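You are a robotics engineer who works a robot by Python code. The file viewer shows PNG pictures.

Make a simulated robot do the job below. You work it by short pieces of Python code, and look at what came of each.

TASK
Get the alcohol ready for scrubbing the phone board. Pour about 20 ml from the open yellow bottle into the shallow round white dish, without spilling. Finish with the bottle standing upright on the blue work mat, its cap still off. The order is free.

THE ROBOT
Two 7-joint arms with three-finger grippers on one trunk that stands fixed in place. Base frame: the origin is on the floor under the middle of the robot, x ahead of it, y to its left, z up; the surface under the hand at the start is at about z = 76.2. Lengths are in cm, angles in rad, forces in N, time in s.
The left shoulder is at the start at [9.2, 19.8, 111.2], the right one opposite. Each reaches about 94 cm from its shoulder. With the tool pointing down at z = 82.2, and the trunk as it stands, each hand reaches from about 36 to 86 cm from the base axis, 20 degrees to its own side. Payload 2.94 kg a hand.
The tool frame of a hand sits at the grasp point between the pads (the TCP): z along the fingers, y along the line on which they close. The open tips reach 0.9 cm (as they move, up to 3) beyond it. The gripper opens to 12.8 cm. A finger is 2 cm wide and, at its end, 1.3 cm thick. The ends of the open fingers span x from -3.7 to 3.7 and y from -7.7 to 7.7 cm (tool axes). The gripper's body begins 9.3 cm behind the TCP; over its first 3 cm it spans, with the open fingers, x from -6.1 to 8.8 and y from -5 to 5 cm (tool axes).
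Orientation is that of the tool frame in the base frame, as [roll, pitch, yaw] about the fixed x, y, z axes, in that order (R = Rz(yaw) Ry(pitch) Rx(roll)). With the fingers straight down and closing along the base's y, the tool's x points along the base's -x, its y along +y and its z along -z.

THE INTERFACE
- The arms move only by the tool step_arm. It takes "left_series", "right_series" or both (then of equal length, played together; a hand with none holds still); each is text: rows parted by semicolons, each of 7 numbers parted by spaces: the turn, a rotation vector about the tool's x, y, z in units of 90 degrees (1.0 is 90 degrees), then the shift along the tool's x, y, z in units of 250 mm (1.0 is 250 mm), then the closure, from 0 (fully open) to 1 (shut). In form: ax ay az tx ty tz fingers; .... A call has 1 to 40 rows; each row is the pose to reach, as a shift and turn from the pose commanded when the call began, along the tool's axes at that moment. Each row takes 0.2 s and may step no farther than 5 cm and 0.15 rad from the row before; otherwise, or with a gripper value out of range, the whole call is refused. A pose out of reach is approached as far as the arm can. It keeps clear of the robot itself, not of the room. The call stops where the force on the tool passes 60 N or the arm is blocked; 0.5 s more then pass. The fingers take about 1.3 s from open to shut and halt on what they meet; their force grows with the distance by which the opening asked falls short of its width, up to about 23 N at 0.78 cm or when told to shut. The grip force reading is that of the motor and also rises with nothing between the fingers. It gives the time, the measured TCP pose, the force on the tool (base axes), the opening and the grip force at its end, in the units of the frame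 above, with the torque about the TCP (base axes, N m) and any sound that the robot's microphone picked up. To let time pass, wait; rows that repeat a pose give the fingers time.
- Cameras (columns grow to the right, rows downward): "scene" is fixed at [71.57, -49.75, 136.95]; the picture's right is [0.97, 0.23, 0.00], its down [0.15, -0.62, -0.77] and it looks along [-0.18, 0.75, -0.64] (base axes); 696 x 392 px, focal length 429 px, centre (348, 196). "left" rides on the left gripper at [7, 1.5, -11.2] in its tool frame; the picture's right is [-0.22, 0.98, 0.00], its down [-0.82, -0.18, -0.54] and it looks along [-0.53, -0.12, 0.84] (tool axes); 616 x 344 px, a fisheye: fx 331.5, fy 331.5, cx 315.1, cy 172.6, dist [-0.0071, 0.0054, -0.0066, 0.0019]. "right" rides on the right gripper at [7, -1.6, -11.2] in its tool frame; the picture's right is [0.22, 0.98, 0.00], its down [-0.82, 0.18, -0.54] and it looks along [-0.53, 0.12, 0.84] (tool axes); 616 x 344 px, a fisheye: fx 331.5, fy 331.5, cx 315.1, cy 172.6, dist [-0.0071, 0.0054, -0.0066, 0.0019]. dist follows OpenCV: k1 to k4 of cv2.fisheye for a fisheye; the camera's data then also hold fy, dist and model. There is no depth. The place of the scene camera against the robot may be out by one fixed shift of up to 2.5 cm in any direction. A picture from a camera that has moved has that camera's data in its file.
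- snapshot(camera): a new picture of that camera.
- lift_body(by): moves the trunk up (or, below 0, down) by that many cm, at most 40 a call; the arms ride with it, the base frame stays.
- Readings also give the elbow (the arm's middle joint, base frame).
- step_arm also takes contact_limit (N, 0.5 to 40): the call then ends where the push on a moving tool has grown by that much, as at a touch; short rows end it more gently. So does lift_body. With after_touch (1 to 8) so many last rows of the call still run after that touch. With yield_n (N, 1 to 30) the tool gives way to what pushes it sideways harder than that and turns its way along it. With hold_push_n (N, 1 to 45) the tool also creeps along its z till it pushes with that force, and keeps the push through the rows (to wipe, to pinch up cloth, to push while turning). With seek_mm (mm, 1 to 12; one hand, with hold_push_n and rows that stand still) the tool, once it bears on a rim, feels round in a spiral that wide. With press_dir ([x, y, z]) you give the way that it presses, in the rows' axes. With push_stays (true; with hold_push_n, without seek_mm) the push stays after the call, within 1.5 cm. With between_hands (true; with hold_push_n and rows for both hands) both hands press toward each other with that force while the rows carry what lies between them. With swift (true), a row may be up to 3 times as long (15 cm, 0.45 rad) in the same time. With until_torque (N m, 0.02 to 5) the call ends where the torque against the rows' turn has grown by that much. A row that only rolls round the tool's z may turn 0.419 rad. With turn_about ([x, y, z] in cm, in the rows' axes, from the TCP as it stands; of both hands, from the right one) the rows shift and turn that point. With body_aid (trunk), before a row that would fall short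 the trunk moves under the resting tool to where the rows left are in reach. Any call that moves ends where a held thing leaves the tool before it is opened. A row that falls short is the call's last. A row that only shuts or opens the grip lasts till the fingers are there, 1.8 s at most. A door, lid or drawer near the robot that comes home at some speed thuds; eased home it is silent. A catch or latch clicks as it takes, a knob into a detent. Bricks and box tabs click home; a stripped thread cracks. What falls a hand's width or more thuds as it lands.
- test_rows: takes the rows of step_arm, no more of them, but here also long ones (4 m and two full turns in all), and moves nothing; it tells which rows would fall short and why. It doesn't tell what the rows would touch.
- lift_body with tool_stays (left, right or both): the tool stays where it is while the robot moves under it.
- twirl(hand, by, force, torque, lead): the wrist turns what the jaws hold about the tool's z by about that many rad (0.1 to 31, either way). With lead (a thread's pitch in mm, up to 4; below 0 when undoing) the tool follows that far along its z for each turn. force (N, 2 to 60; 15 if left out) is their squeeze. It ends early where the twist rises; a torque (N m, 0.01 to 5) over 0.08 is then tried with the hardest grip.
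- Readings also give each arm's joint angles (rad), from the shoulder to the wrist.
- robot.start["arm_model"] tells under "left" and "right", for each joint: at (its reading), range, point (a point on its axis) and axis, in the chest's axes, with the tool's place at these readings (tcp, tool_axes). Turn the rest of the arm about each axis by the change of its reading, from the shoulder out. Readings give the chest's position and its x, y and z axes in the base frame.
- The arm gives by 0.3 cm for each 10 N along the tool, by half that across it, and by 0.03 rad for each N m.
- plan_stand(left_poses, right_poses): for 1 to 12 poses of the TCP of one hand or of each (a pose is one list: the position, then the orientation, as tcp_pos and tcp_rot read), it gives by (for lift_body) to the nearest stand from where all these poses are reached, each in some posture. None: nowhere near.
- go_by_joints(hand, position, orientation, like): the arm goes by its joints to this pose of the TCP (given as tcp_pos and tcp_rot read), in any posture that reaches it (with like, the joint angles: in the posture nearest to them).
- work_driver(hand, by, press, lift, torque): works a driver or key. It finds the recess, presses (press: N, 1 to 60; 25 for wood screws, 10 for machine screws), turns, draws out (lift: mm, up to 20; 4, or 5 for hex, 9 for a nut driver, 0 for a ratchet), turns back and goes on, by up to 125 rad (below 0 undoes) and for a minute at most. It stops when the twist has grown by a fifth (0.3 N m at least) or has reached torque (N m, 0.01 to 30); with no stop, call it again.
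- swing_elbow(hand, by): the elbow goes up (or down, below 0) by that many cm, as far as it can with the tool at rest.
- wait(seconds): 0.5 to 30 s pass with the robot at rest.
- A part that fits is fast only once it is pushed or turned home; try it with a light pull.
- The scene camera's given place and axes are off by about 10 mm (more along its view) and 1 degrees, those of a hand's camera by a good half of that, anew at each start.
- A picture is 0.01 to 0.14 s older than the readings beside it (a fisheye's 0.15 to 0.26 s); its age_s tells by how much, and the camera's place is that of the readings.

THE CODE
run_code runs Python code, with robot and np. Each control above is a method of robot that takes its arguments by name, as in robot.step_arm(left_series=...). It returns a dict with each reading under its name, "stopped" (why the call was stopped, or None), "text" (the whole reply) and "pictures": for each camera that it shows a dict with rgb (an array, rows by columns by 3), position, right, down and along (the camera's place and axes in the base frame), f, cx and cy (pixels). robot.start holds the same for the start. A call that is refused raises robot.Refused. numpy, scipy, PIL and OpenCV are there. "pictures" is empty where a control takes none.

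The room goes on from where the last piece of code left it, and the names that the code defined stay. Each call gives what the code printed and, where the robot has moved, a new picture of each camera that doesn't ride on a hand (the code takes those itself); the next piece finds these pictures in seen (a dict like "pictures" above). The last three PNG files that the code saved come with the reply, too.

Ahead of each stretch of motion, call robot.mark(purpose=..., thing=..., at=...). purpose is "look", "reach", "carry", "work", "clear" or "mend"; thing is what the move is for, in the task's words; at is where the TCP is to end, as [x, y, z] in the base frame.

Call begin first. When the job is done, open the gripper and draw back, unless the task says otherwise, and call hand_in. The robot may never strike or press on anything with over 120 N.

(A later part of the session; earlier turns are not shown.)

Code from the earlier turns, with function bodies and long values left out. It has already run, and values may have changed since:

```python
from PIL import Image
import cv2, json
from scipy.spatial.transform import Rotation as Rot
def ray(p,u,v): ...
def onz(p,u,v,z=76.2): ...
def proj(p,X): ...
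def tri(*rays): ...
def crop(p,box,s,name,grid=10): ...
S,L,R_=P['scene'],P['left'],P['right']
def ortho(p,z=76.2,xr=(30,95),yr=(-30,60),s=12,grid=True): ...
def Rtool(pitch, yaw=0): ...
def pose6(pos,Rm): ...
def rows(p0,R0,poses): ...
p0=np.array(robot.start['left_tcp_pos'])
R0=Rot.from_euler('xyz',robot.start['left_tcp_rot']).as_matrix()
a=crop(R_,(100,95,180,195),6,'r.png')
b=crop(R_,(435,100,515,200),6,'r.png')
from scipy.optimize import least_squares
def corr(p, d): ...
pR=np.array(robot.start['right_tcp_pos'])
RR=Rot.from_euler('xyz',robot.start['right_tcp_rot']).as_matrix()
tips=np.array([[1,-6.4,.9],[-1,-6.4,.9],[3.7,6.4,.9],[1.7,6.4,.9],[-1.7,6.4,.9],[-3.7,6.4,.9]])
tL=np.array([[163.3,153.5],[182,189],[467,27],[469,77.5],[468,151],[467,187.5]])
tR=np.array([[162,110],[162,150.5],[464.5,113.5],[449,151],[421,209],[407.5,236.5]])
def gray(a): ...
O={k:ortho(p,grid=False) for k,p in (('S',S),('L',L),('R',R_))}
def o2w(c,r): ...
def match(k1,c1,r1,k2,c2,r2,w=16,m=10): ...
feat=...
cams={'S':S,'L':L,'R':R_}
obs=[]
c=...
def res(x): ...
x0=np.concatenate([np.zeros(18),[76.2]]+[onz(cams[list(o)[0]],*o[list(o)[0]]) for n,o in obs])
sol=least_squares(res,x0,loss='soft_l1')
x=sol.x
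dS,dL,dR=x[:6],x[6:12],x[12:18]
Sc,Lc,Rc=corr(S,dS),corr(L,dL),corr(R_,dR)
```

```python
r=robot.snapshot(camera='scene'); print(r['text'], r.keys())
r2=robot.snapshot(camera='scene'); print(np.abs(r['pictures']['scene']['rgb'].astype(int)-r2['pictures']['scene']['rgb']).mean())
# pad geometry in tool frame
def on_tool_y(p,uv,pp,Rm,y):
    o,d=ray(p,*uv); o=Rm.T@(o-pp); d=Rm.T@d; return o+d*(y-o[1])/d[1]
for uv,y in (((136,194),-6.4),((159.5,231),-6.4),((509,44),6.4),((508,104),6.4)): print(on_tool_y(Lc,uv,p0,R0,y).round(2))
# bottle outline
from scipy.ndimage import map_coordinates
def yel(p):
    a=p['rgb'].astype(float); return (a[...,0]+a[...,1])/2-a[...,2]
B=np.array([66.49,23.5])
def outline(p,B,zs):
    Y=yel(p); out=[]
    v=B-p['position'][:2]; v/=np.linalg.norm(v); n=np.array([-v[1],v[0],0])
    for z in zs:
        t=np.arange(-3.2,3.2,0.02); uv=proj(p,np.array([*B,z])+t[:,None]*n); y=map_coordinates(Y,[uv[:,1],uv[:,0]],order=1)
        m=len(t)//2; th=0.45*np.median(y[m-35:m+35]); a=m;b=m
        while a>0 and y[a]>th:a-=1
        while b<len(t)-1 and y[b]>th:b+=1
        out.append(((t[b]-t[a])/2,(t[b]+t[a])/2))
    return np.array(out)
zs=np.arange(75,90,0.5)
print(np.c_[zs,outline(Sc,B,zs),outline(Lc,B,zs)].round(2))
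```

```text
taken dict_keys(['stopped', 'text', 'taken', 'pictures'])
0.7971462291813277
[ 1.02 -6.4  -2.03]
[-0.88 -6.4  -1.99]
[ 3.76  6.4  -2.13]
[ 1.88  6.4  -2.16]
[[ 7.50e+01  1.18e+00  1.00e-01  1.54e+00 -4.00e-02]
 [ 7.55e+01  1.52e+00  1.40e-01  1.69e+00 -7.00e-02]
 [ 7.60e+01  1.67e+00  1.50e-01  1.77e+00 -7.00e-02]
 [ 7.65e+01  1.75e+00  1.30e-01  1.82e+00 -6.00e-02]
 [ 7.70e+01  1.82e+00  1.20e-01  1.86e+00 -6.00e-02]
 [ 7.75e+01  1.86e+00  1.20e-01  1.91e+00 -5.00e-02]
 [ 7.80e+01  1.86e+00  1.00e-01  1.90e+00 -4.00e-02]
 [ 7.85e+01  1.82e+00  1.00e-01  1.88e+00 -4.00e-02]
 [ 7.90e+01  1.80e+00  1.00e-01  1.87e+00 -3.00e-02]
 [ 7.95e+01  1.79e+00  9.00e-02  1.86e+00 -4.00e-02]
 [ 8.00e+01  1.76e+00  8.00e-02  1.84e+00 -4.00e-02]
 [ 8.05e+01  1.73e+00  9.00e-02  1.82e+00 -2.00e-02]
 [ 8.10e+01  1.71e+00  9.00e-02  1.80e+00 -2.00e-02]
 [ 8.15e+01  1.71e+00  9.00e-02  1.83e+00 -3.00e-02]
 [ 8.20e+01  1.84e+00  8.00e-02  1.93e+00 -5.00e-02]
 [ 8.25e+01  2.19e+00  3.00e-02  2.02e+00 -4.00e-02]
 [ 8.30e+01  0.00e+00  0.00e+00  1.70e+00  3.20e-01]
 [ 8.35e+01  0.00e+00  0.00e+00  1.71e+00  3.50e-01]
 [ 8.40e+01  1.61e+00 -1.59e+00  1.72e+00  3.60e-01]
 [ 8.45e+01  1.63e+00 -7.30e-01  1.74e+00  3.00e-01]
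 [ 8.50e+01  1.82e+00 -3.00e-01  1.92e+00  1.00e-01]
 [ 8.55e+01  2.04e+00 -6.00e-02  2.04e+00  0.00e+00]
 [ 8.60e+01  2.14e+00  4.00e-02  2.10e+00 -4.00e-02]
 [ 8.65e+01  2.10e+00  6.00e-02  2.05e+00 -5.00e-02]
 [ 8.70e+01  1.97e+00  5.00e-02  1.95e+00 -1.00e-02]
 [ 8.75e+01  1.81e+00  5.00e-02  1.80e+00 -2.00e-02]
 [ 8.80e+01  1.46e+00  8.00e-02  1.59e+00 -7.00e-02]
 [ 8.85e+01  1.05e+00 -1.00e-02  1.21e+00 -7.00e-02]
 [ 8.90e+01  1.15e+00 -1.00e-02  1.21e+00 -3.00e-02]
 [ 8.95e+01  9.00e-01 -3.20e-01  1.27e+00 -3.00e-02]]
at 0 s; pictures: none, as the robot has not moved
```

```python
def Rz(a): return Rot.from_euler('z',a,degrees=True).as_matrix()
G=np.array([66.5,23.5,82.8]);D=np.array([74.4,25.1,0])
for up in (0,1):
 for ph in (18,28):
  for yaw in (0,-25):
   for sg in (1,-1):
    Rg=Rtool(ph,yaw)@Rz(180*up)
    for way in ((1,-1) if up else (0,)):
      ps=[]
      if up: ps.append((np.array([50,29,98]),Rtool(55,yaw/2)@Rz(90*way),0))
      ps+=[(G-9*Rg[:,2],Rg,0),(G,Rg,0),(G+[0,0,4],Rg,0)]
      for t in (50,90,115): ps.append((D+[2,5*sg,83],Rg@Rz(sg*t),0))
      print(up,ph,yaw,sg,way,robot.test_rows(left_series=rows(p0,R0,ps))['text'][:230])
```

```text
0 18 0 1 0 every row is in reach
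0 18 0 -1 0 left hand would fall short: row 4, 5, 6 (row 4: joint 1, 2 at its end (1 is at the shoulder); short by 3.3 cm and 0.262 rad; another posture of the arm reaches the last pose; with body_aid the robot looks for a place from which th
0 18 -25 1 0 every row is in reach
0 18 -25 -1 0 every row is in reach
0 28 0 1 0 every row is in reach
0 28 0 -1 0 every row is in reach
0 28 -25 1 0 every row is in reach
0 28 -25 -1 0 every row is in reach
1 18 0 1 1 left hand would fall short: row 5 (row 5: joint 1, 2 at its end (1 is at the shoulder); short by 10.7 cm and 4.73 rad; another posture of the arm reaches the last pose; with body_aid the robot looks for a place from which the rows
1 18 0 1 -1 left hand would fall short: row 5 (row 5: joint 1, 2 at its end (1 is at the shoulder); short by 10.7 cm and 4.747 rad; another posture of the arm reaches the last pose; with body_aid the robot looks for a place from which the row
1 18 0 -1 1 left hand would fall short: row 5, 6, 7 (row 5: joint 1, 2 at its end (1 is at the shoulder); short by 4.1 cm and 0.367 rad; another posture of the arm reaches the last pose; with body_aid the robot looks for a place from which th
1 18 0 -1 -1 left hand would fall short: row 5, 6, 7 (row 5: joint 1, 2 at its end (1 is at the shoulder); short by 4.1 cm and 0.367 rad; another posture of the arm reaches the last pose; with body_aid the robot looks for a place from which th
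1 18 -25 1 1 every row is in reach
1 18 -25 1 -1 every row is in reach
1 18 -25 -1 1 every row is in reach
1 18 -25 -1 -1 every row is in reach
1 28 0 1 1 left hand would fall short: row 5, 6, 7 (row 5: joint 1, 2 at its end (1 is at the shoulder); short by 9.7 cm and 4.276 rad; another posture of the arm reaches the last pose; with body_aid the robot looks for a place from which th
1 28 0 1 -1 left hand would fall short: row 5, 6, 7 (row 5: joint 1, 2 at its end (1 is at the shoulder); short by 9.7 cm and 4.276 rad; another posture of the arm reaches the last pose; with body_aid the robot looks for a place from which th
1 28 0 -1 1 left hand would fall short: row 5, 6, 7 (row 5: joint 1, 2 at its end (1 is at the shoulder); short by 2.0 cm and 0.157 rad; another posture of the arm reaches the last pose; with body_aid the robot looks for a place from which th
1 28 0 -1 -1 left hand would fall short: row 5, 6, 7 (row 5: joint 1, 2 at its end (1 is at the shoulder); short by 2.0 cm and 0.157 rad; another posture of the arm reaches the last pose; with body_aid the robot looks for a place from which th
1 28 -25 1 1 every row is in reach
1 28 -25 1 -1 every row is in reach
1 28 -25 -1 1 every row is in reach
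1 28 -25 -1 -1 every row is in reach
at 0 s; pictures: scene
```

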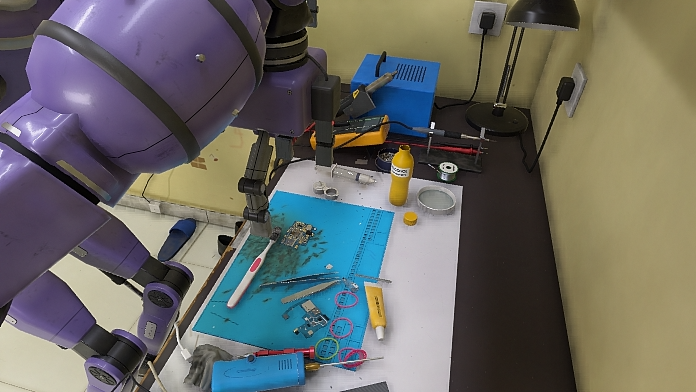

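```python
from scipy.spatial.transform import Slerp
np.set_printoptions(suppress=True,linewidth=160)
cur={'p':p0.copy(),'R':R0.copy(),'g':0.0}
def ease(t): return t*t*(3-2*t)
def seg(pa,Ra,ga,pb,Rb,gb,n,e=ease):
    sl=Slerp([0,1],Rot.from_matrix([Ra,Rb])); out=[]
    for i in range(1,n+1):
        t=e(i/n); out.append((pa+(np.array(pb)-pa)*t,sl(t).as_matrix(),ga+(gb-ga)*t))
    return out
def play(ps,show=True,**kw):
    global last
    r=robot.step_arm(left_series=rows(cur['p'],cur['R'],ps),**kw); last=r
    if r['stopped'] is None: cur.update(p=np.array(ps[-1][0]),R=ps[-1][1],g=ps[-1][2])
    else: cur.update(p=np.array(r['left_tcp_pos']),R=Rot.from_euler('xyz',r['left_tcp_rot']).as_matrix())
    if show: print('\n'.join(l for l in r['text'].split('\n') if not l.startswith('right')))
    return r
def meas(): return np.array(last['left_tcp_pos']),Rot.from_euler('xyz',last['left_tcp_rot']).as_matrix()
def snap(c): return corr(robot.snapshot(camera=c)['pictures'][c],{'scene':dS,'left':dL,'right':dR}[c])
PH=26; Rg=Rtool(PH,0); Gc=np.array([66.5,23.5,83.35]); Gt=Gc-1.3*Rg[:,2]; pre=Gt-8*Rg[:,2]
ps=seg(cur['p'],cur['R'],0,pre,Rg,0.3,16)
print(tri(ray(Sc,355,93),ray(Lc,461,137)))
t=robot.test_rows(left_series=rows(cur['p'],cur['R'],ps))['text']; print(t)
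if t.startswith('every'):
    robot.mark(purpose='reach',thing='open yellow bottle',at=list(map(float,Gt)))
    play(ps)
    L1raw=robot.snapshot(camera='left')['pictures']['left']; L1=corr(L1raw,dL); pose1=meas()
    Image.fromarray(L1['rgb']).resize((1232,688),Image.LANCZOS).save('l.png')
```

```text
(array([51.09791564, 47.68132717, 87.42412152]), [np.float64(0.011551822457661998), np.float64(0.01155182245765227)])
every row is in reach
t: 3.9
left_tcp_pos: [58.25, 23.46, 87.55]
left_tcp_rot: [-3.141, 1.119, -3.138]
left_ft_force: [-0.6, 0.1, -0.1]
left_ft_torque: [0.01, 0.02, -0.01]
left_gripper_width: 9.14
left_grasp_force: 0.0
left_joint angles: [-0.684, 2.389, 0.63, 2.346, -0.086, -1.18, 2.32]
left_elbow: [31.6, 45.24, 123.38]
left joints allow a turn about the tool's z of: [5.411, -0.873]
trunk travel left (down, up): [-33.0, 21.7]
chest position: [6.79, 0.03, 112.5]
chest axes: [[0.8381, 0.0, -0.5455], [0.0, 1.0, 0.0], [0.5455, 0.0, 0.8381]]
at 4 s; pictures: scene, l.png
```

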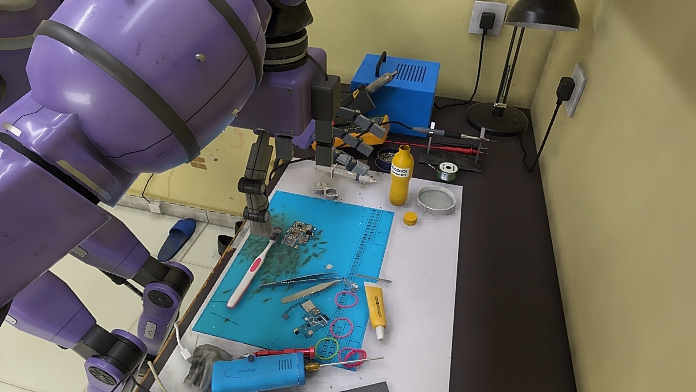

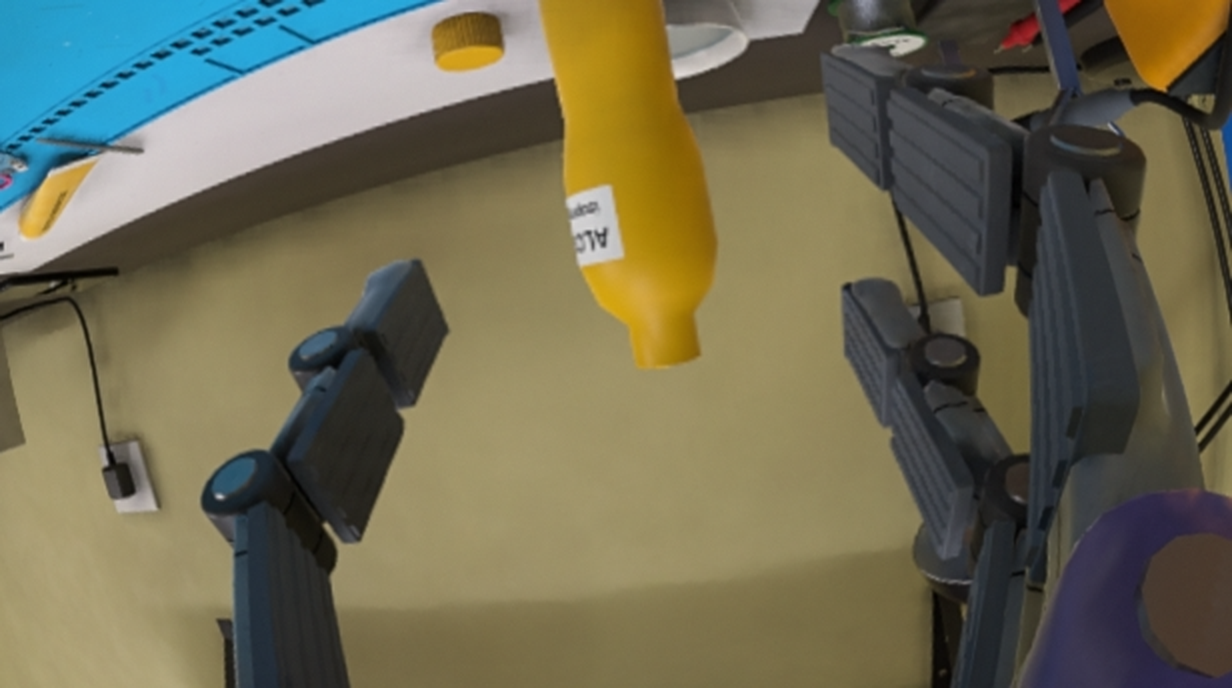

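```python
def snapavg(c,n=4):
    ps=[robot.snapshot(camera=c)['pictures'][c] for i in range(n)]
    p=dict(ps[-1]); p['f32']=np.mean([q['rgb'].astype(np.float32) for q in ps],0); p['rgb']=p['f32'].round().astype(np.uint8)
    q=corr(p,{'scene':dS,'left':dL,'right':dR}[c]); q['raw']=p; return q
L1=snapavg('left'); S1=snapavg('scene',8); R1=snapavg('right',8)
print(L1['raw']['position'],L1raw['position'],L1['position'])
def outline2(p,B,zs):
    a=p['rgb'].astype(float); Y=(a[...,0]-a[...,2])/(a[...,0]+a[...,2]+1); out=[]
    v=B-p['position'][:2]; dist=np.linalg.norm(v); v/=dist; n=np.array([-v[1],v[0],0])
    for z in zs:
        t=np.arange(-2.7,2.7,0.01); uv=proj(p,np.array([*B,z])+t[:,None]*n); y=map_coordinates(Y,[uv[:,1],uv[:,0]],order=1)
        i=np.where(y>0.5)[0]
        out.append(((t[i[-1]]-t[i[0]])/2,(t[i[-1]]+t[i[0]])/2,t[i[-1]]) if len(i) else (0,0,0))
    return np.array(out)
zs=np.arange(77.5,90.2,0.25)
print(np.c_[zs,outline2(L1,B,zs)].round(2))
a=np.array(Image.fromarray(L1['rgb']).crop((190,0,430,200)).resize((1200,1000),Image.BICUBIC))
def circ(c,r,n=60,ax=None):
    t=np.linspace(0,2*np.pi,n)
    if ax is None: e1,e2=np.eye(3)[:2]
    else:
        e1=np.cross(ax,[0.3,0.1,1]); e1/=np.linalg.norm(e1); e2=np.cross(ax,e1)
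    return np.array(c)+r*(np.cos(t)[:,None]*e1+np.sin(t)[:,None]*e2)
def dots(a,p,X,box,s,col=(255,0,0)):
    for u,v in proj(p,X): cv2.circle(a,(int((u-box[0]+.5)*s),int((v-box[1]+.5)*s)),1,col,-1)
for X in (circ([66.49,23.5,89.56],1.1),circ([74.39,25.08,77.45],4.1),circ([69.83,17.97,77.25],1.4)): dots(a,L1,X,(190,0),5)
Image.fromarray(a).save('l.png')
```

```text
[45.09 25.02 86.18] [45.09 25.02 86.18] [46.11113488 24.9226775  86.49437598]
[[77.5   0.    0.    0.  ]
 [77.75  0.03 -1.54 -1.5 ]
 [78.    0.56 -1.03 -0.46]
 [78.25  1.14 -0.47  0.67]
 [78.5   1.77  0.16  1.94]
 [78.75  1.81  0.2   2.01]
 [79.    1.8   0.2   2.01]
 [79.25  1.79  0.2   2.  ]
 [79.5   1.77  0.2   1.98]
 [79.75  1.77  0.21  1.98]
 [80.    1.76  0.21  1.97]
 [80.25  1.75  0.21  1.96]
 [80.5   1.74  0.2   1.95]
 [80.75  1.73  0.2   1.93]
 [81.    1.72  0.19  1.91]
 [81.25  1.72  0.21  1.93]
 [81.5   1.72  0.22  1.94]
 [81.75  1.7   0.21  1.92]
 [82.    1.71  0.21  1.93]
 [82.25  1.78  0.21  1.99]
 [82.5   1.83  0.21  2.04]
 [82.75  1.89  0.22  2.11]
 [83.    1.95  0.21  2.17]
 [83.25  2.    0.21  2.21]
 [83.5   2.05  0.2   2.25]
 [83.75  2.09  0.19  2.29]
 [84.    2.1   0.19  2.3 ]
 [84.25  1.41  0.89  2.31]
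 [84.5   1.4   0.89  2.3 ]
 [84.75  1.4   0.9   2.3 ]
 [85.    1.4   0.88  2.28]
 [85.25  1.39  0.89  2.29]
 [85.5   1.4   0.88  2.28]
 [85.75  1.39  0.88  2.28]
 [86.    1.4   0.88  2.28]
 [86.25  1.39  0.88  2.28]
 [86.5   1.42  0.85  2.28]
 [86.75  2.07  0.16  2.23]
 [87.    1.99  0.16  2.16]
 [87.25  1.91  0.16  2.08]
 [87.5   1.84  0.16  2.01]
 [87.75  1.75  0.16  1.92]
 [88.    1.56  0.16  1.73]
 [88.25  1.33  0.16  1.49]
 [88.5   1.1   0.16  1.26]
 [88.75  1.    0.15  1.16]
 [89.    1.    0.15  1.16]
 [89.25  1.    0.15  1.15]
 [89.5   0.99  0.15  1.15]
 [89.75  1.    0.16  1.16]
 [90.    0.6   0.25  0.86]]
at 4 s; pictures: l.png
```

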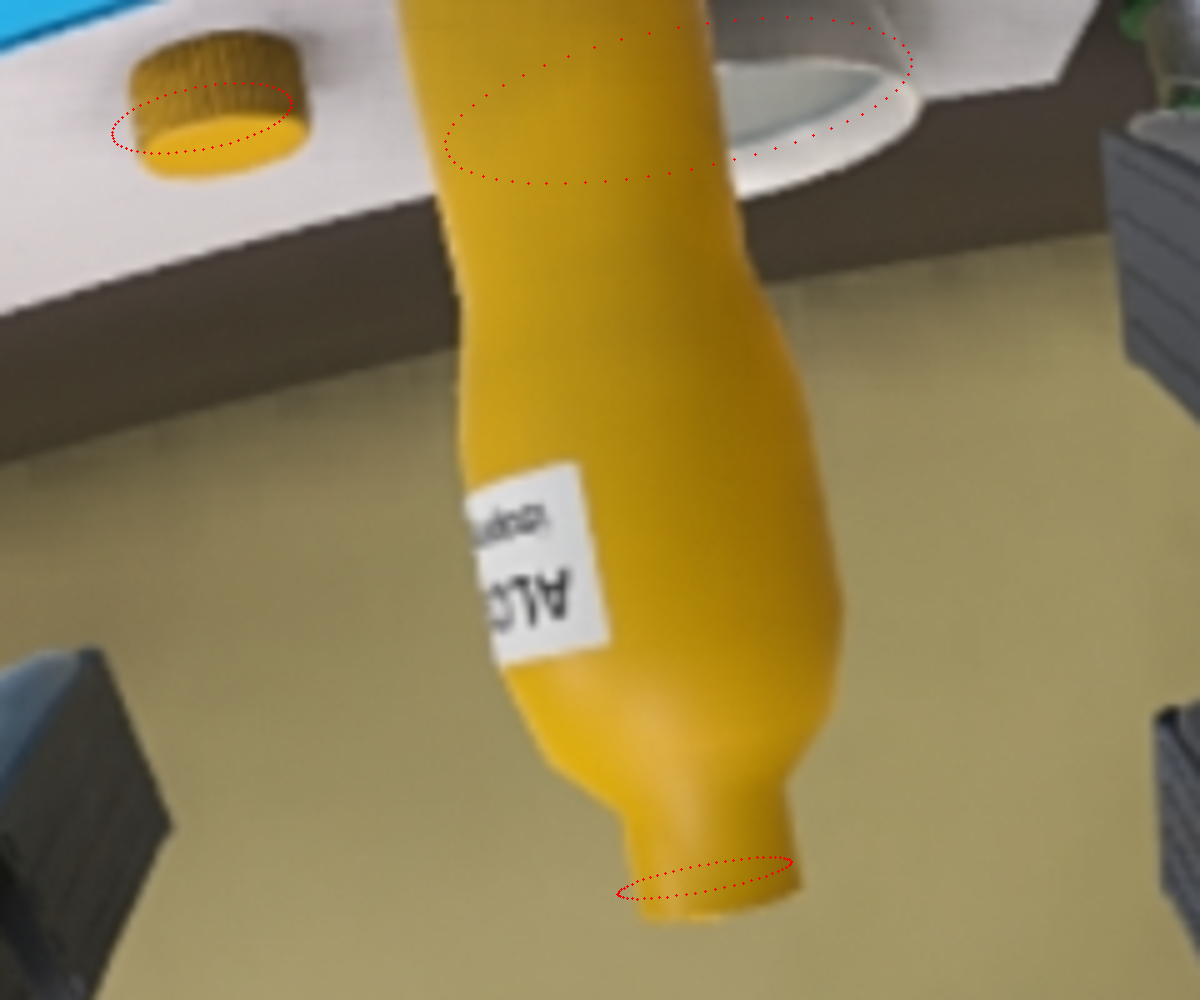

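```python
cams['M']=L1['raw']; idx={'S':0,'L':1,'R':2,'M':1}
obs2=[(n,dict(o)) for n,o in obs]
for n,o in obs2:
    if n=='papFL': o['M']=np.array([401.1,15.5]); o['L']=np.array([351.3,259.3]); o['S']=np.array([462.5,185.8])
free=[('mouth',{'S':(404.2,147),'L':(275,281.5),'M':(333.9,180.1)},[66.5,23.5,89.6]),('cap',{'S':(410.2,215.8),'L':(255.8,238.6),'M':(234.1,28.9)},[69.8,18,77.3])]
rim={'M':[(190+u/5-.5,v/5-.5) for u,v in ((722,62),(800,56),(870,62),(908,78),(921,100),(908,128),(860,158),(800,180),(745,196))],
 'L':[(240+u/10-.5,195+v/10-.5) for u,v in ((560,728),(650,742),(740,730),(820,685),(866,600),(858,520),(800,455),(700,415),(600,415))],
 'S':[(370+u/10-.5,135+v/10-.5) for u,v in ((468,610),(500,690),(590,738),(700,754),(800,735),(858,680),(850,600),(780,540),(650,505),(540,520))]}
def rimres(p,c,r,pts):
    out=[]
    for uv in pts:
        X=proj(p,circ(c,r,361)); d=np.linalg.norm(X-uv,axis=1); i=min(d.argmin(),359); t=X[i+1]-X[i]; t/=np.linalg.norm(t)
        e=np.array(uv)-X[i]; out.append(t[0]*e[1]-t[1]*e[0])
    return np.array(out)
def res2(x):
    C={k:corr(cams[k],x[6*i:6*i+6]) for k,i in idx.items()}
    r=[x[:3]/1.5,x[3:6]/0.015,x[6:9]/0.5,x[9:12]/0.01,x[12:15]/0.4,x[15:18]/0.008,[(x[18]-76.2)/0.3]]
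    for i,(n,o) in enumerate(obs2):
        X=x[19+3*i:22+3*i]; r.append([(X[2]-x[18]-(0 if n[:3] in('pap','tap','spk') else 0.2))/0.15])
        for k,uv in o.items(): r.append((proj(C[k],X)[0]-uv)/0.6)
    j=19+3*len(obs2)
    for n,o,_ in free:
        for k,uv in o.items(): r.append((proj(C[k],x[j:j+3])[0]-uv)/0.5)
        j+=3
    for k,pts in rim.items(): r.append(rimres(C[k],x[j:j+3],x[j+3],pts)/0.8)
    r.append(((proj(C['L'],p0+tips@R0.T)-tL)/2).ravel()); r.append(((proj(C['R'],pR+tips@RR.T)-tR)/2).ravel())
    return np.concatenate(r)
x2=np.concatenate([x]+[f[2] for f in free]+[[74.4,25.1,77.5,4.1]])
sol=least_squares(res2,x2,loss='soft_l1',max_nfev=30); x2=sol.x
print(sol.cost,x2[:19].round(3)); print(x2[-10:].round(2))
for i,(n,o) in enumerate(obs2): print(n,x2[19+3*i:22+3*i].round(2))
print((sol.fun[-24:]*2).round(1))
```

```text
18.821418351899524 [ 0.441  0.141  3.343  0.004  0.013 -0.029  0.039  0.181  0.944 -0.026  0.004 -0.008  0.294 -0.014 -0.034 -0.002  0.016  0.004 76.47 ]
[66.27 23.64 89.93 69.65 18.16 77.87 74.06 24.95 78.26  4.19]
matFL [66.22 19.82 76.63]
matNL [40.45 19.74 76.58]
papFL [79.58 32.86 76.48]
papNL [39.52 32.74 76.56]
matNR [ 40.62 -15.92  76.57]
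dot [60.25 14.36 76.66]
chip [57.41  1.86 76.69]
ring1 [62.11 -4.19 76.71]
ring2 [62.62 -9.57 76.66]
ring3 [ 61.55 -13.6   76.69]
tape [55.54 35.88 76.47]
spk [58.01 23.9  76.45]
pcb [49.35  8.07 76.83]
rod [68.38  1.39 76.68]
[ 2.5 -2.   1.7 -1.1 -0.2  0.5 -0.1  0.3 -0.4  1.  -1.8  0.5  0.2  0.5  0.4 -0.1  0.7 -1.1 -0.7  0.2 -0.  -0.5 -1.2  0.3]
at 4 s; pictures: none, as the robot has not moved
```

```python
dS,dL,dR=x2[:6],x2[6:12],x2[12:18]
Sc,Lc,Rc=corr(S,dS),corr(L,dL),corr(R_,dR)
DC=np.array([74.08,24.97,78.22]); B=np.array([66.3,23.65]); ZT=76.43
def camat(p,Rm):
    q=dict(Lc); T=Rm@R0.T; q['position']=p+T@(Lc['position']-p0)
    for k in('right','down','along'): q[k]=T@Lc[k]
    return q
prof=np.array([[0,1.5],[0.5,1.85],[1.5,1.87],[2.3,1.81],[5.55,1.71],[6.5,1.94],[7.4,2.1],[10.15,2.1],[11.35,1.75],[12.15,1.0],[13.5,1.0]])
bt=Rg.T@np.array([0,0,1.])
from scipy.optimize import brentq
def pourR(tilt,pitch,yaw,b=None):
    b=bt if b is None else b
    f=lambda r:(Rtool(pitch,yaw)@Rz(r)@b)[2]-np.cos(np.radians(tilt))
    r=brentq(f,0,179); return Rtool(pitch,yaw)@Rz(r),r
def box(x,y,z): return np.array([[a,b,c] for a in x for b in y for c in z])
def hull(a,p,X,col): cv2.fillConvexPoly(a,cv2.convexHull(proj(p,X).astype(np.int32)),col)
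ims=[]
for hg in (7.0,8.7):
  row=[]
  for pitch,yaw in ((26,-10),(42,-10)):
    Rm,roll=pourR(82,pitch,yaw); b=Rm@bt; hd=b*[1,1,0]; hd/=np.linalg.norm(hd); dn=np.cross(b,np.cross(b,[0,0,1])); dn/=np.linalg.norm(dn)
    lip=DC-0.8*hd+[0,0,3.2]; mouth=lip-dn*1.0; gc=mouth-b*(13.5-hg); p=gc-1.3*Rm[:,2]
    c=camat(p,Rm); a=np.full((344,616,3),120,np.uint8)
    hull(a,c,circ(DC,4.1),(255,255,255)); hull(a,c,circ(DC-[0,0,1.5],3.9),(150,200,200))
    cv2.line(a,*[tuple(q) for q in proj(c,[lip,DC-[0,0,1.5]]).astype(int)],(0,0,255),2)
    for i in range(len(prof)-1): hull(a,c,np.vstack([circ(gc+b*(h-hg),r,ax=b) for h,r in prof[i:i+2]]),(230,180,0))
    th=p+box((-1,1),(-2.1,-3.4),(-0.3,2.8))@Rm.T
    hull(a,c,th,(40,40,40)); hull(a,c,p+np.vstack([box((-1,1),(-2.4,-3.9),(-0.5,)),box((-1,1),(-3.6,-5.4),(-4.2,))])@Rm.T,(60,60,60))
    print(hg,pitch,round(roll),p.round(1),b.round(2),'thumb low',th[th[:,2].argmin()].round(1),'bottom',(gc-b*hg).round(1))
    row.append(a)
  ims.append(np.hstack(row))
Image.fromarray(np.vstack(ims)).save('sim.png')
print('spool top',tri(ray(Sc,448,166.8),ray(Lc,367.5,252.5)))
print('iron',tri(ray(Sc,463,136),ray(Lc,410.5,275)))
```

```text
7.0 26 94 [77.2 31.2 82.1] [-0.57 -0.81  0.14] thumb low [78.  30.3 77.7] bottom [82.3 36.7 80.5]
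7.0 42 103 [77.7 31.  82.4] [-0.61 -0.78  0.14] thumb low [77.4 30.8 77.9] bottom [82.9 36.2 80.5]
8.7 26 94 [76.2 29.8 82.3] [-0.57 -0.81  0.14] thumb low [77.1 28.9 78. ] bottom [82.3 36.7 80.5]
8.7 42 103 [76.6 29.6 82.6] [-0.61 -0.78  0.14] thumb low [76.3 29.5 78.1] bottom [82.9 36.2 80.5]
spool top (array([75.76150369, 35.91263555, 78.82703264]), [np.float64(0.03235304627661385), np.float64(0.03235304627660349)])
iron (array([77.91586474, 42.36279175, 83.52823957]), [np.float64(0.071848841905883), np.float64(0.07184884190587235)])
at 4 s; pictures: sim.png
```

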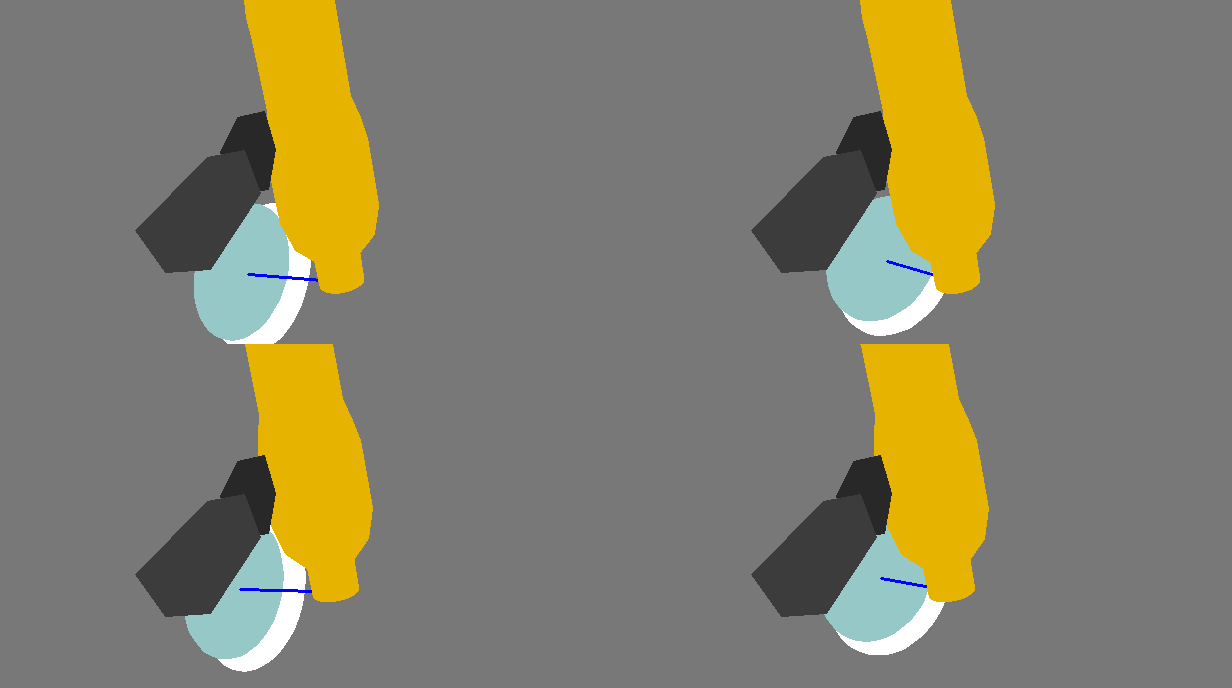

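```python
HG=8.7; Gc=np.array([*B,ZT+HG]); Gt=Gc-1.3*Rg[:,2]-np.array([0.08,-0.03,0.1])
ps=seg(cur['p'],cur['R'],0.3,Gt,Rg,0.4,8)+[(Gt,Rg,0.6),(Gt,Rg,0.73)]
t=robot.test_rows(left_series=rows(cur['p'],cur['R'],ps))['text']; print(t)
if t.startswith('every'):
    robot.mark(purpose='reach',thing='open yellow bottle',at=list(map(float,Gt)))
    play(ps); print(last['left_ft_force'])
    L2=snapavg('left'); S2=snapavg('scene'); pose2=meas()
    Image.fromarray(L2['rgb']).resize((1232,688),Image.LANCZOS).save('l.png')
    crop(S2,(320,110,480,235),8,'s.png')
```

```text
every row is in reach
t: 7.3
left_tcp_pos: [65.24, 23.63, 85.7]
left_tcp_rot: [3.142, 1.119, -3.137]
left_ft_force: [-0.6, 0.4, -0.3]
left_mean force: [-0.03, -0.1, 0.2]
left_ft_torque: [0.0, 0.02, 0.01]
left_gripper_width: 4.21
left_grasp_force: 18.2
left_joint angles: [-0.785, 2.468, 0.74, 2.107, -0.054, -1.033, 2.33]
left_elbow: [34.01, 43.14, 121.58]
left joints allow a turn about the tool's z of: [5.411, -0.873]
trunk travel left (down, up): [-33.0, 21.7]
chest position: [6.8, 0.03, 112.51]
chest axes: [[0.8381, 0.0, -0.5455], [0.0, 1.0, 0.0], [0.5455, 0.0, 0.8381]]
[-0.6, 0.4, -0.3]
at 7 s; pictures: scene, l.png, s.png
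```

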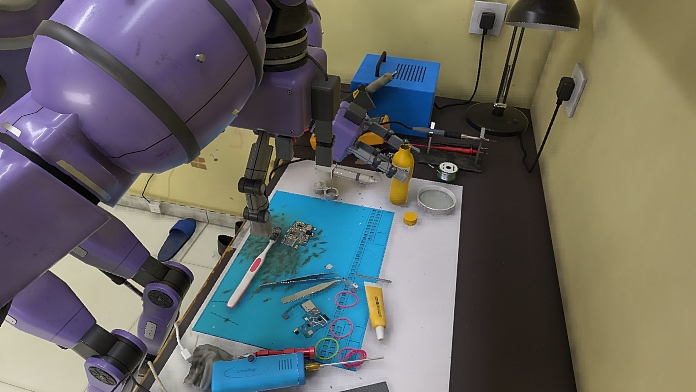

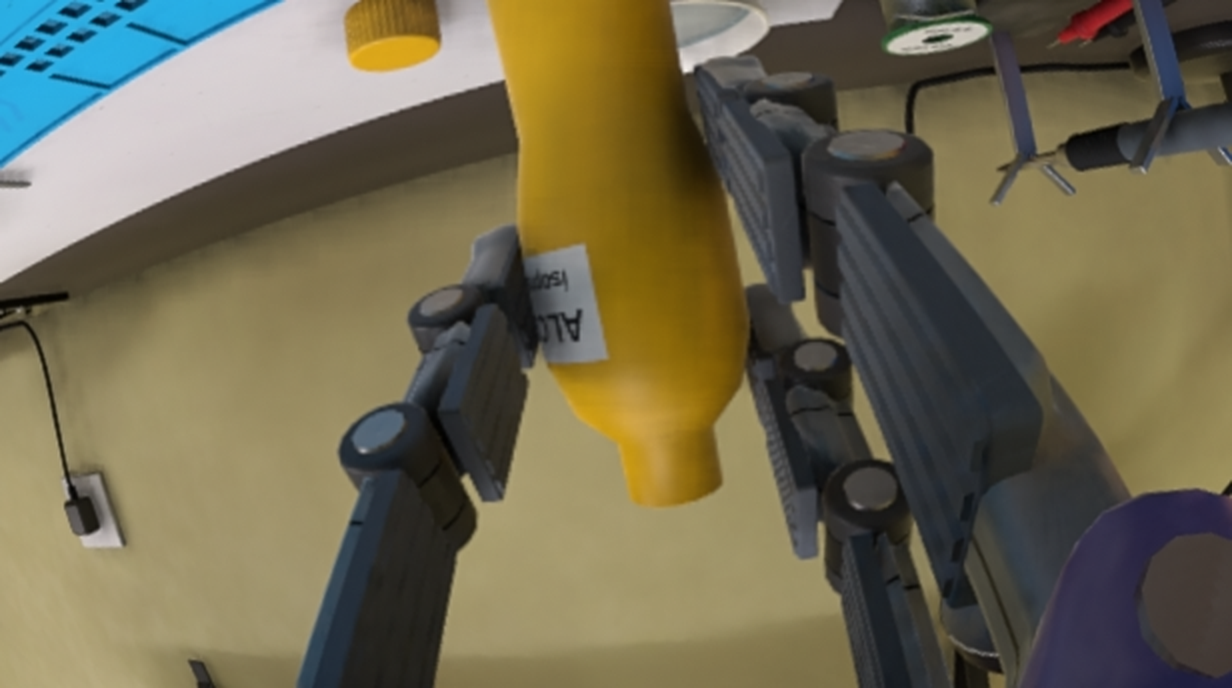

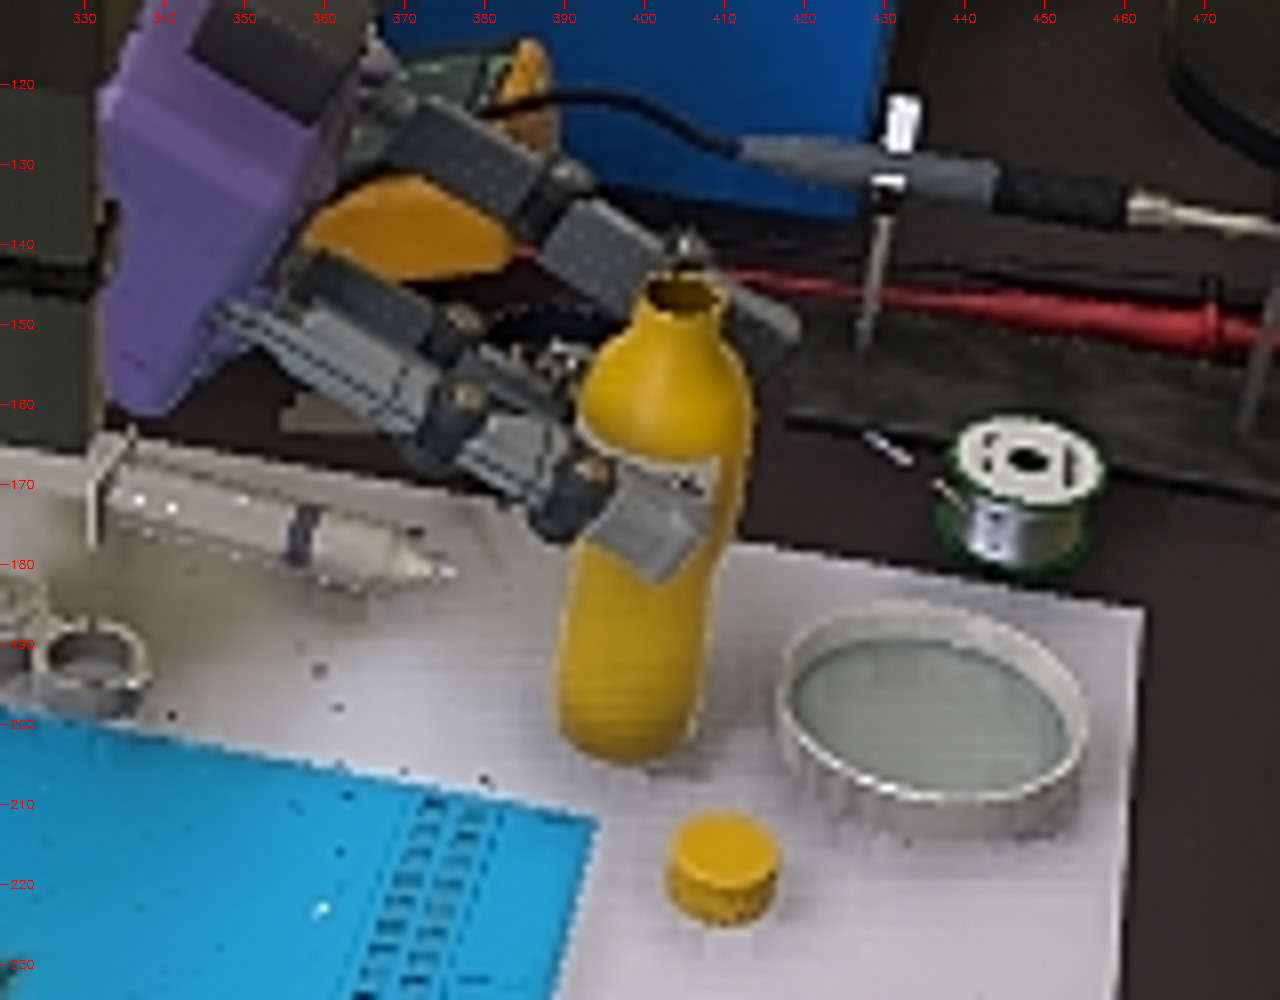

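```python
pg,Rgm=pose2
print('mouth',tri(ray(S2,404.8,146.2),ray(L2,337.8,244.3)))
print('cap',proj(L2,[69.65,18.16,77.87])*2,'spool',proj(L2,[75.76,35.91,78.83])*2, tri(ray(S2,448,166.8),ray(L2,468.5,18)))
Vn=tri(ray(S2,430.5,132),ray(L2,569,83.5));print('near V tip',Vn)
Vf=tri(ray(Lc,399,301),ray(L2,498.5,100));print('far V tip',Vf)
zs=np.arange(79.5,90.2,0.75); print(np.c_[zs,outline2(L2,B,zs)].round(2))
# volume held below the lip against tilt
hh=np.arange(0.15,13.5,0.02); rr=np.interp(hh,prof[:,0],prof[:,1])-0.1
def hold(t,head=0):
    t=np.radians(t); u=((13.5-hh)*np.cos(t)+head)/np.sin(t)-0.9; c=np.clip(u/rr,-1,1)
    return np.sum(rr**2*(np.pi/2+np.arcsin(c)+c*np.sqrt(1-c*c)))*0.02
print([(t,round(hold(t))) for t in (1,30,45,55,60,65,70,75,78,80,82,84,86,88,90,93,96)])
bt=Rgm.T@np.array([0,0,1.]); base_t=Rgm.T@(np.array([*B,ZT])-pg); mouth_t=base_t+13.5*bt
bot_t=np.vstack([circ(base_t+bt*h,np.interp(h,prof[:,0],prof[:,1]),24,ax=bt) for h in np.arange(0,13.6,0.5)])
def grid(x,y,z,d=0.5): return box(*[np.linspace(a,b,int(abs(b-a)/d)+2) for a,b in (x,y,z)])
thumb_t=np.vstack([grid((-1,1),(-2.1,-3.5),(-0.3,2.9)),grid((-1.1,1.1),(-2.3,-4.3),(-1.2,0.3)),grid((-1.1,1.1),(-3.8,-6.2),(-9.3,-3.2))])
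body_t=grid((-6.1,8.8),(-5,5),(-9.3,-14),1.0)
from scipy.spatial import cKDTree
obst={'dish':np.vstack([circ(DC,4.2,80),circ(DC-[0,0,1],4.2,80)]),'spool':np.vstack([circ([75.76,35.9,78.9],r) for r in (0.7,1.4,2.2)]),'cap':circ([69.65,18.16,77.9],1.4),
 'iron':np.vstack([grid((60,85),(41.5,43),(82.5,84.6)),grid((Vn[0][0]-.4,Vn[0][0]+.4),(Vn[0][1],44),(82,Vn[0][2])),grid((Vf[0][0]-.4,Vf[0][0]+.4),(Vf[0][1],44),(82,Vf[0][2])),grid((68,84),(38.5,46),(76.4,77.6))]),
 'meter':grid((42,63),(37,47),(80,84),1),'tin':circ([63,35,79.5],3.6)}
trees={k:cKDTree(v) for k,v in obst.items()}
def clear(p,Rm):
    o={}
    for n,X in (('bot',bot_t),('thumb',thumb_t),('body',body_t)):
        W=p+X@Rm.T; d={k:t.query(W)[0].min() for k,t in trees.items()}; d['table']=W[:,2].min()-ZT
        k=min(d,key=d.get); o[n]=(k,round(float(d[k]),1))
    return o
def pourpose(tilt,lipz,pitch=33,yaw=-6,back=0.6):
    Rm,roll=pourR(tilt,pitch,yaw); b=Rm@bt; hd=b*[1,1,0]; hd/=np.linalg.norm(hd); dn=np.cross(b,np.cross(b,[0,0,1])); dn/=np.linalg.norm(dn)
    lip=DC-back*hd; lip[2]=lipz
    return lip-dn*1.0-Rm@mouth_t,Rm
for t,lz in ((30,90.5),(45,88),(55,86.2),(60,85.3),(65,84.4),(70,83.5),(75,82.9),(80,82.4),(85,82),(90,81.6)):
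    p,Rm=pourpose(t,lz); print(t,p.round(1),clear(p,Rm))
```

```text
mouth (array([66.37287961, 23.95344219, 89.74186371]), [np.float64(0.21889290188323426), np.float64(0.2188929018832118)])
cap [[396.90580547  63.14545002]] spool [[949.30218545  49.21836918]] (array([75.79318985, 35.75130195, 78.5556605 ]), [np.float64(0.3413429173128237), np.float64(0.34134291731283234)])
near V tip (array([70.65826482, 39.91649754, 84.37026522]), [np.float64(0.3702628139145578), np.float64(0.37026281391453614)])
far V tip (array([83.06560519, 40.18592819, 84.71611354]), [np.float64(0.15110937623756107), np.float64(0.1511093762375731)])
[[79.5   1.77  0.08  1.85]
 [80.25  1.72  0.1   1.82]
 [81.    1.7   0.12  1.82]
 [81.75  1.69  0.12  1.82]
 [82.5   1.86  0.12  1.98]
 [83.25  2.02  0.12  2.14]
 [84.    2.15  0.06  2.22]
 [84.75  1.45  0.78  2.23]
 [85.5   1.45  0.79  2.25]
 [86.25  1.45  0.8   2.25]
 [87.    1.89  0.18  2.07]
 [87.75  1.5   0.17  1.67]
 [88.5   0.97  0.17  1.15]
 [89.25  0.97  0.18  1.16]
 [90.    0.    0.    0.  ]]
[(1, 123), (30, 121), (45, 120), (55, 116), (60, 113), (65, 108), (70, 102), (75, 92), (78, 83), (80, 75), (82, 65), (84, 54), (86, 43), (88, 33), (90, 23), (93, 11), (96, 5)]
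30 [73.2 28.9 87.5] {'bot': ('spool', 0.6), 'thumb': ('dish', 6.0), 'body': ('meter', 3.1)}
45 [74.  29.6 86. ] {'bot': ('spool', 0.2), 'thumb': ('dish', 3.5), 'body': ('meter', 1.2)}
55 [74.5 29.9 84.9] {'bot': ('spool', 0.1), 'thumb': ('dish', 2.1), 'body': ('meter', 0.1)}
60 [74.8 30.  84.4] {'bot': ('spool', 0.1), 'thumb': ('dish', 1.7), 'body': ('meter', 0.1)}
65 [75.1 30.  83.9] {'bot': ('spool', 0.1), 'thumb': ('dish', 1.3), 'body': ('meter', 0.4)}
70 [75.3 30.  83.4] {'bot': ('spool', 0.1), 'thumb': ('dish', 0.8), 'body': ('meter', 0.8)}
75 [75.6 29.9 83.3] {'bot': ('spool', 0.8), 'thumb': ('dish', 0.6), 'body': ('meter', 1.5)}
80 [75.8 29.8 83.2] {'bot': ('spool', 1.5), 'thumb': ('dish', 0.6), 'body': ('iron', 1.5)}
85 [76.1 29.6 83.2] {'bot': ('spool', 2.3), 'thumb': ('dish', 0.8), 'body': ('iron', 1.7)}
90 [76.3 29.3 83.2] {'bot': ('dish', 2.3), 'thumb': ('dish', 1.1), 'body': ('iron', 2.5)}
at 7 s; pictures: none, as the robot has not moved
```

```python
def minlip(t,pitch,yaw,back=0.6):
    for lz in np.arange(80.5,93,0.2):
        c=clear(*pourpose(t,lz,pitch,yaw,back))
        if c['bot'][1]>=1.3 and c['thumb'][1]>=1.1 and c['body'][1]>=2.0: return round(float(lz),1),c
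for pitch in (36,42,48):
    for yaw in (-12,-20,-28):
        o=[minlip(t,pitch,yaw) for t in (50,65,75,85,90)]
        ps=[(pg+[0,0,4],Rg,.73)]+[(*pourpose(t,q[0],pitch,yaw),.73) for t,q in zip((50,65,75,85,90),o)]
        print(pitch,yaw,[q[0] for q in o],o[2][1],robot.test_rows(left_series=rows(cur['p'],cur['R'],ps))['text'][:110])
```

```text
36 -12 [89.3, 86.1, 84.5, 82.5, 81.5] {'bot': ('spool', 2.7), 'thumb': ('dish', 2.2), 'body': ('iron', 2.0)} every row is in reach
36 -20 [89.1, 86.9, 84.9, 82.5, 81.5] {'bot': ('iron', 3.8), 'thumb': ('dish', 2.6), 'body': ('iron', 2.1)} every row is in reach
36 -28 [88.9, 87.1, 84.9, 82.5, 81.5] {'bot': ('table', 4.3), 'thumb': ('dish', 2.6), 'body': ('iron', 2.1)} every row is in reach
42 -12 [89.3, 86.3, 83.5, 82.3, 81.1] {'bot': ('spool', 2.0), 'thumb': ('dish', 1.2), 'body': ('iron', 2.4)} every row is in reach
42 -20 [89.3, 85.5, 83.5, 82.3, 81.1] {'bot': ('table', 2.9), 'thumb': ('dish', 1.2), 'body': ('iron', 2.3)} every row is in reach
42 -28 [88.9, 85.7, 83.5, 82.3, 80.9] {'bot': ('table', 2.9), 'thumb': ('dish', 1.2), 'body': ('iron', 2.3)} every row is in reach
48 -12 [89.3, 86.3, 83.3, 81.7, 80.7] {'bot': ('spool', 2.0), 'thumb': ('dish', 1.2), 'body': ('iron', 3.6)} every row is in reach
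48 -20 [89.3, 85.1, 83.3, 81.9, 80.7] {'bot': ('table', 2.7), 'thumb': ('dish', 1.2), 'body': ('iron', 3.6)} every row is in reach
48 -28 [89.3, 84.3, 83.3, 81.9, 80.7] {'bot': ('table', 2.7), 'thumb': ('dish', 1.2), 'body': ('iron', 3.5)} every row is in reach
at 7 s; pictures: scene
```

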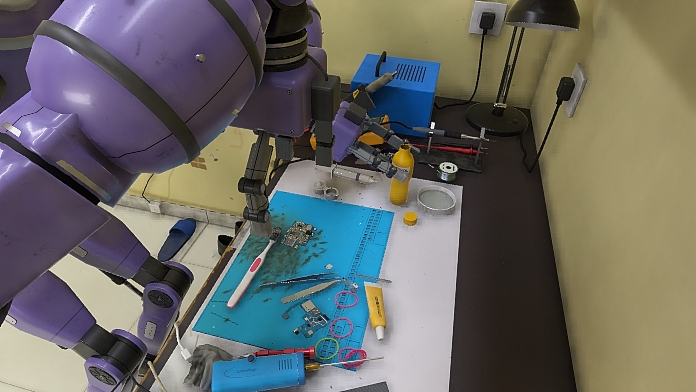

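```python
PP,YW=40,-16
def lipz(t): return np.interp(t,[45,50,65,75,85,90,100],[90.0,89.3,86.2,83.8,82.4,81.6,80.8])
def pp(t,back=0.6): return pourpose(t,lipz(t),PP,YW,back)
def bez(Ps,t):
    Ps=[np.array(p,float) for p in Ps]
    while len(Ps)>1: Ps=[a+(b-a)*t for a,b in zip(Ps,Ps[1:])]
    return Ps[0]
pe,Re=pp(45); sl=Slerp([0,1],Rot.from_matrix([cur['R'],Re])); n=20; ps=[]
for i in range(1,n+1):
    t=ease(i/n); ps.append((bez([cur['p'],cur['p']+[0,0,5],cur['p']+[0.5,0.3,6],pe+[-3,-2,1],pe],t),sl(ease(np.clip((i/n-0.25)/0.75,0,1))).as_matrix(),0.73))
cl=[clear(p,Rm) for p,Rm,g in ps]
for c in cl[::2]: print(c)
ok=all(c['bot'][1]>1.1 or c['bot'][0]=='table' for c in cl) and all(c['body'][1]>1.8 for c in cl)
t=robot.test_rows(left_series=rows(cur['p'],cur['R'],ps+[(*pp(t),.73) for t in (55,65,75,85,95)]))['text']; print(ok,t)
if ok and t.startswith('every'):
    robot.mark(purpose='carry',thing='open yellow bottle',at=list(map(float,pe)))
    play(ps)
    w=robot.wait(seconds=2); print(w['text'])
    L3=snapavg('left'); S3=snapavg('scene',8); R3=snapavg('right',8); pose3=meas()
    Image.fromarray(L3['rgb']).resize((1232,688),Image.LANCZOS).save('l.png')
    crop(S3,(360,100,520,225),8,'s.png')
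```

```text
{'bot': ('table', 0.0), 'thumb': ('cap', 5.9), 'body': ('table', 5.5)}
{'bot': ('table', 1.0), 'thumb': ('cap', 6.9), 'body': ('table', 6.5)}
{'bot': ('dish', 2.2), 'thumb': ('cap', 8.3), 'body': ('table', 7.9)}
{'bot': ('dish', 2.6), 'thumb': ('cap', 9.3), 'body': ('meter', 7.6)}
{'bot': ('dish', 2.7), 'thumb': ('dish', 9.5), 'body': ('meter', 6.2)}
{'bot': ('dish', 2.5), 'thumb': ('dish', 8.7), 'body': ('meter', 5.3)}
{'bot': ('dish', 2.3), 'thumb': ('dish', 7.7), 'body': ('meter', 5.1)}
{'bot': ('spool', 2.3), 'thumb': ('dish', 6.9), 'body': ('meter', 4.2)}
{'bot': ('spool', 1.2), 'thumb': ('dish', 6.0), 'body': ('meter', 2.9)}
{'bot': ('spool', 1.2), 'thumb': ('dish', 5.6), 'body': ('meter', 2.9)}
True every row is in reach
t: 11.6
left_tcp_pos: [74.49, 29.64, 88.36]
left_tcp_rot: [2.383, 0.494, 1.761]
left_ft_force: [-0.5, -0.5, -0.8]
left_ft_torque: [0.0, 0.01, 0.0]
left_gripper_width: 4.21
left_grasp_force: 17.9
left_joint angles: [-0.52, 2.498, 0.471, 1.653, -0.239, -0.141, 1.587]
left_elbow: [33.15, 41.79, 126.43]
left joints allow a turn about the tool's z of: [5.061, -2.967]
trunk travel left (down, up): [-33.0, 21.7]
chest position: [6.8, 0.02, 112.51]
chest axes: [[0.8381, 0.0001, -0.5455], [0.0, 1.0, 0.0001], [0.5455, -0.0001, 0.8381]]
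t: 13.6
left_tcp_pos: [74.49, 29.66, 88.34]
left_tcp_rot: [2.383, 0.494, 1.761]
left_ft_force: [0.6, -0.1, -0.1]
left_mean force: [0.27, 0.05, -0.58]
left_ft_torque: [0.01, 0.03, 0.0]
left_gripper_width: 4.21
left_grasp_force: 17.9
left_joint angles: [-0.52, 2.498, 0.471, 1.655, -0.239, -0.143, 1.587]
left_elbow: [33.15, 41.79, 126.43]
right_tcp_pos: [55.69, -10.96, 103.96]
right_tcp_rot: [-3.141, 0.0, 3.14]
right_ft_force: [0.0, 0.2, -0.8]
right_mean force: [-0.05, 0.07, -0.07]
right_ft_torque: [-0.01, 0.02, -0.01]
right_gripper_width: 12.79
right_grasp_force: 0.0
right_joint angles: [1.918, 1.089, -0.794, 1.845, -1.442, 1.976, -1.92]
right_elbow: [42.16, -38.81, 114.38]
trunk travel left (down, up): [-33.0, 21.7]
chest position: [6.81, 0.03, 112.51]
chest axes: [[0.8381, 0.0, -0.5455], [0.0, 1.0, 0.0], [0.5455, 0.0, 0.8381]]
at 14 s; pictures: scene, l.png, s.png
```

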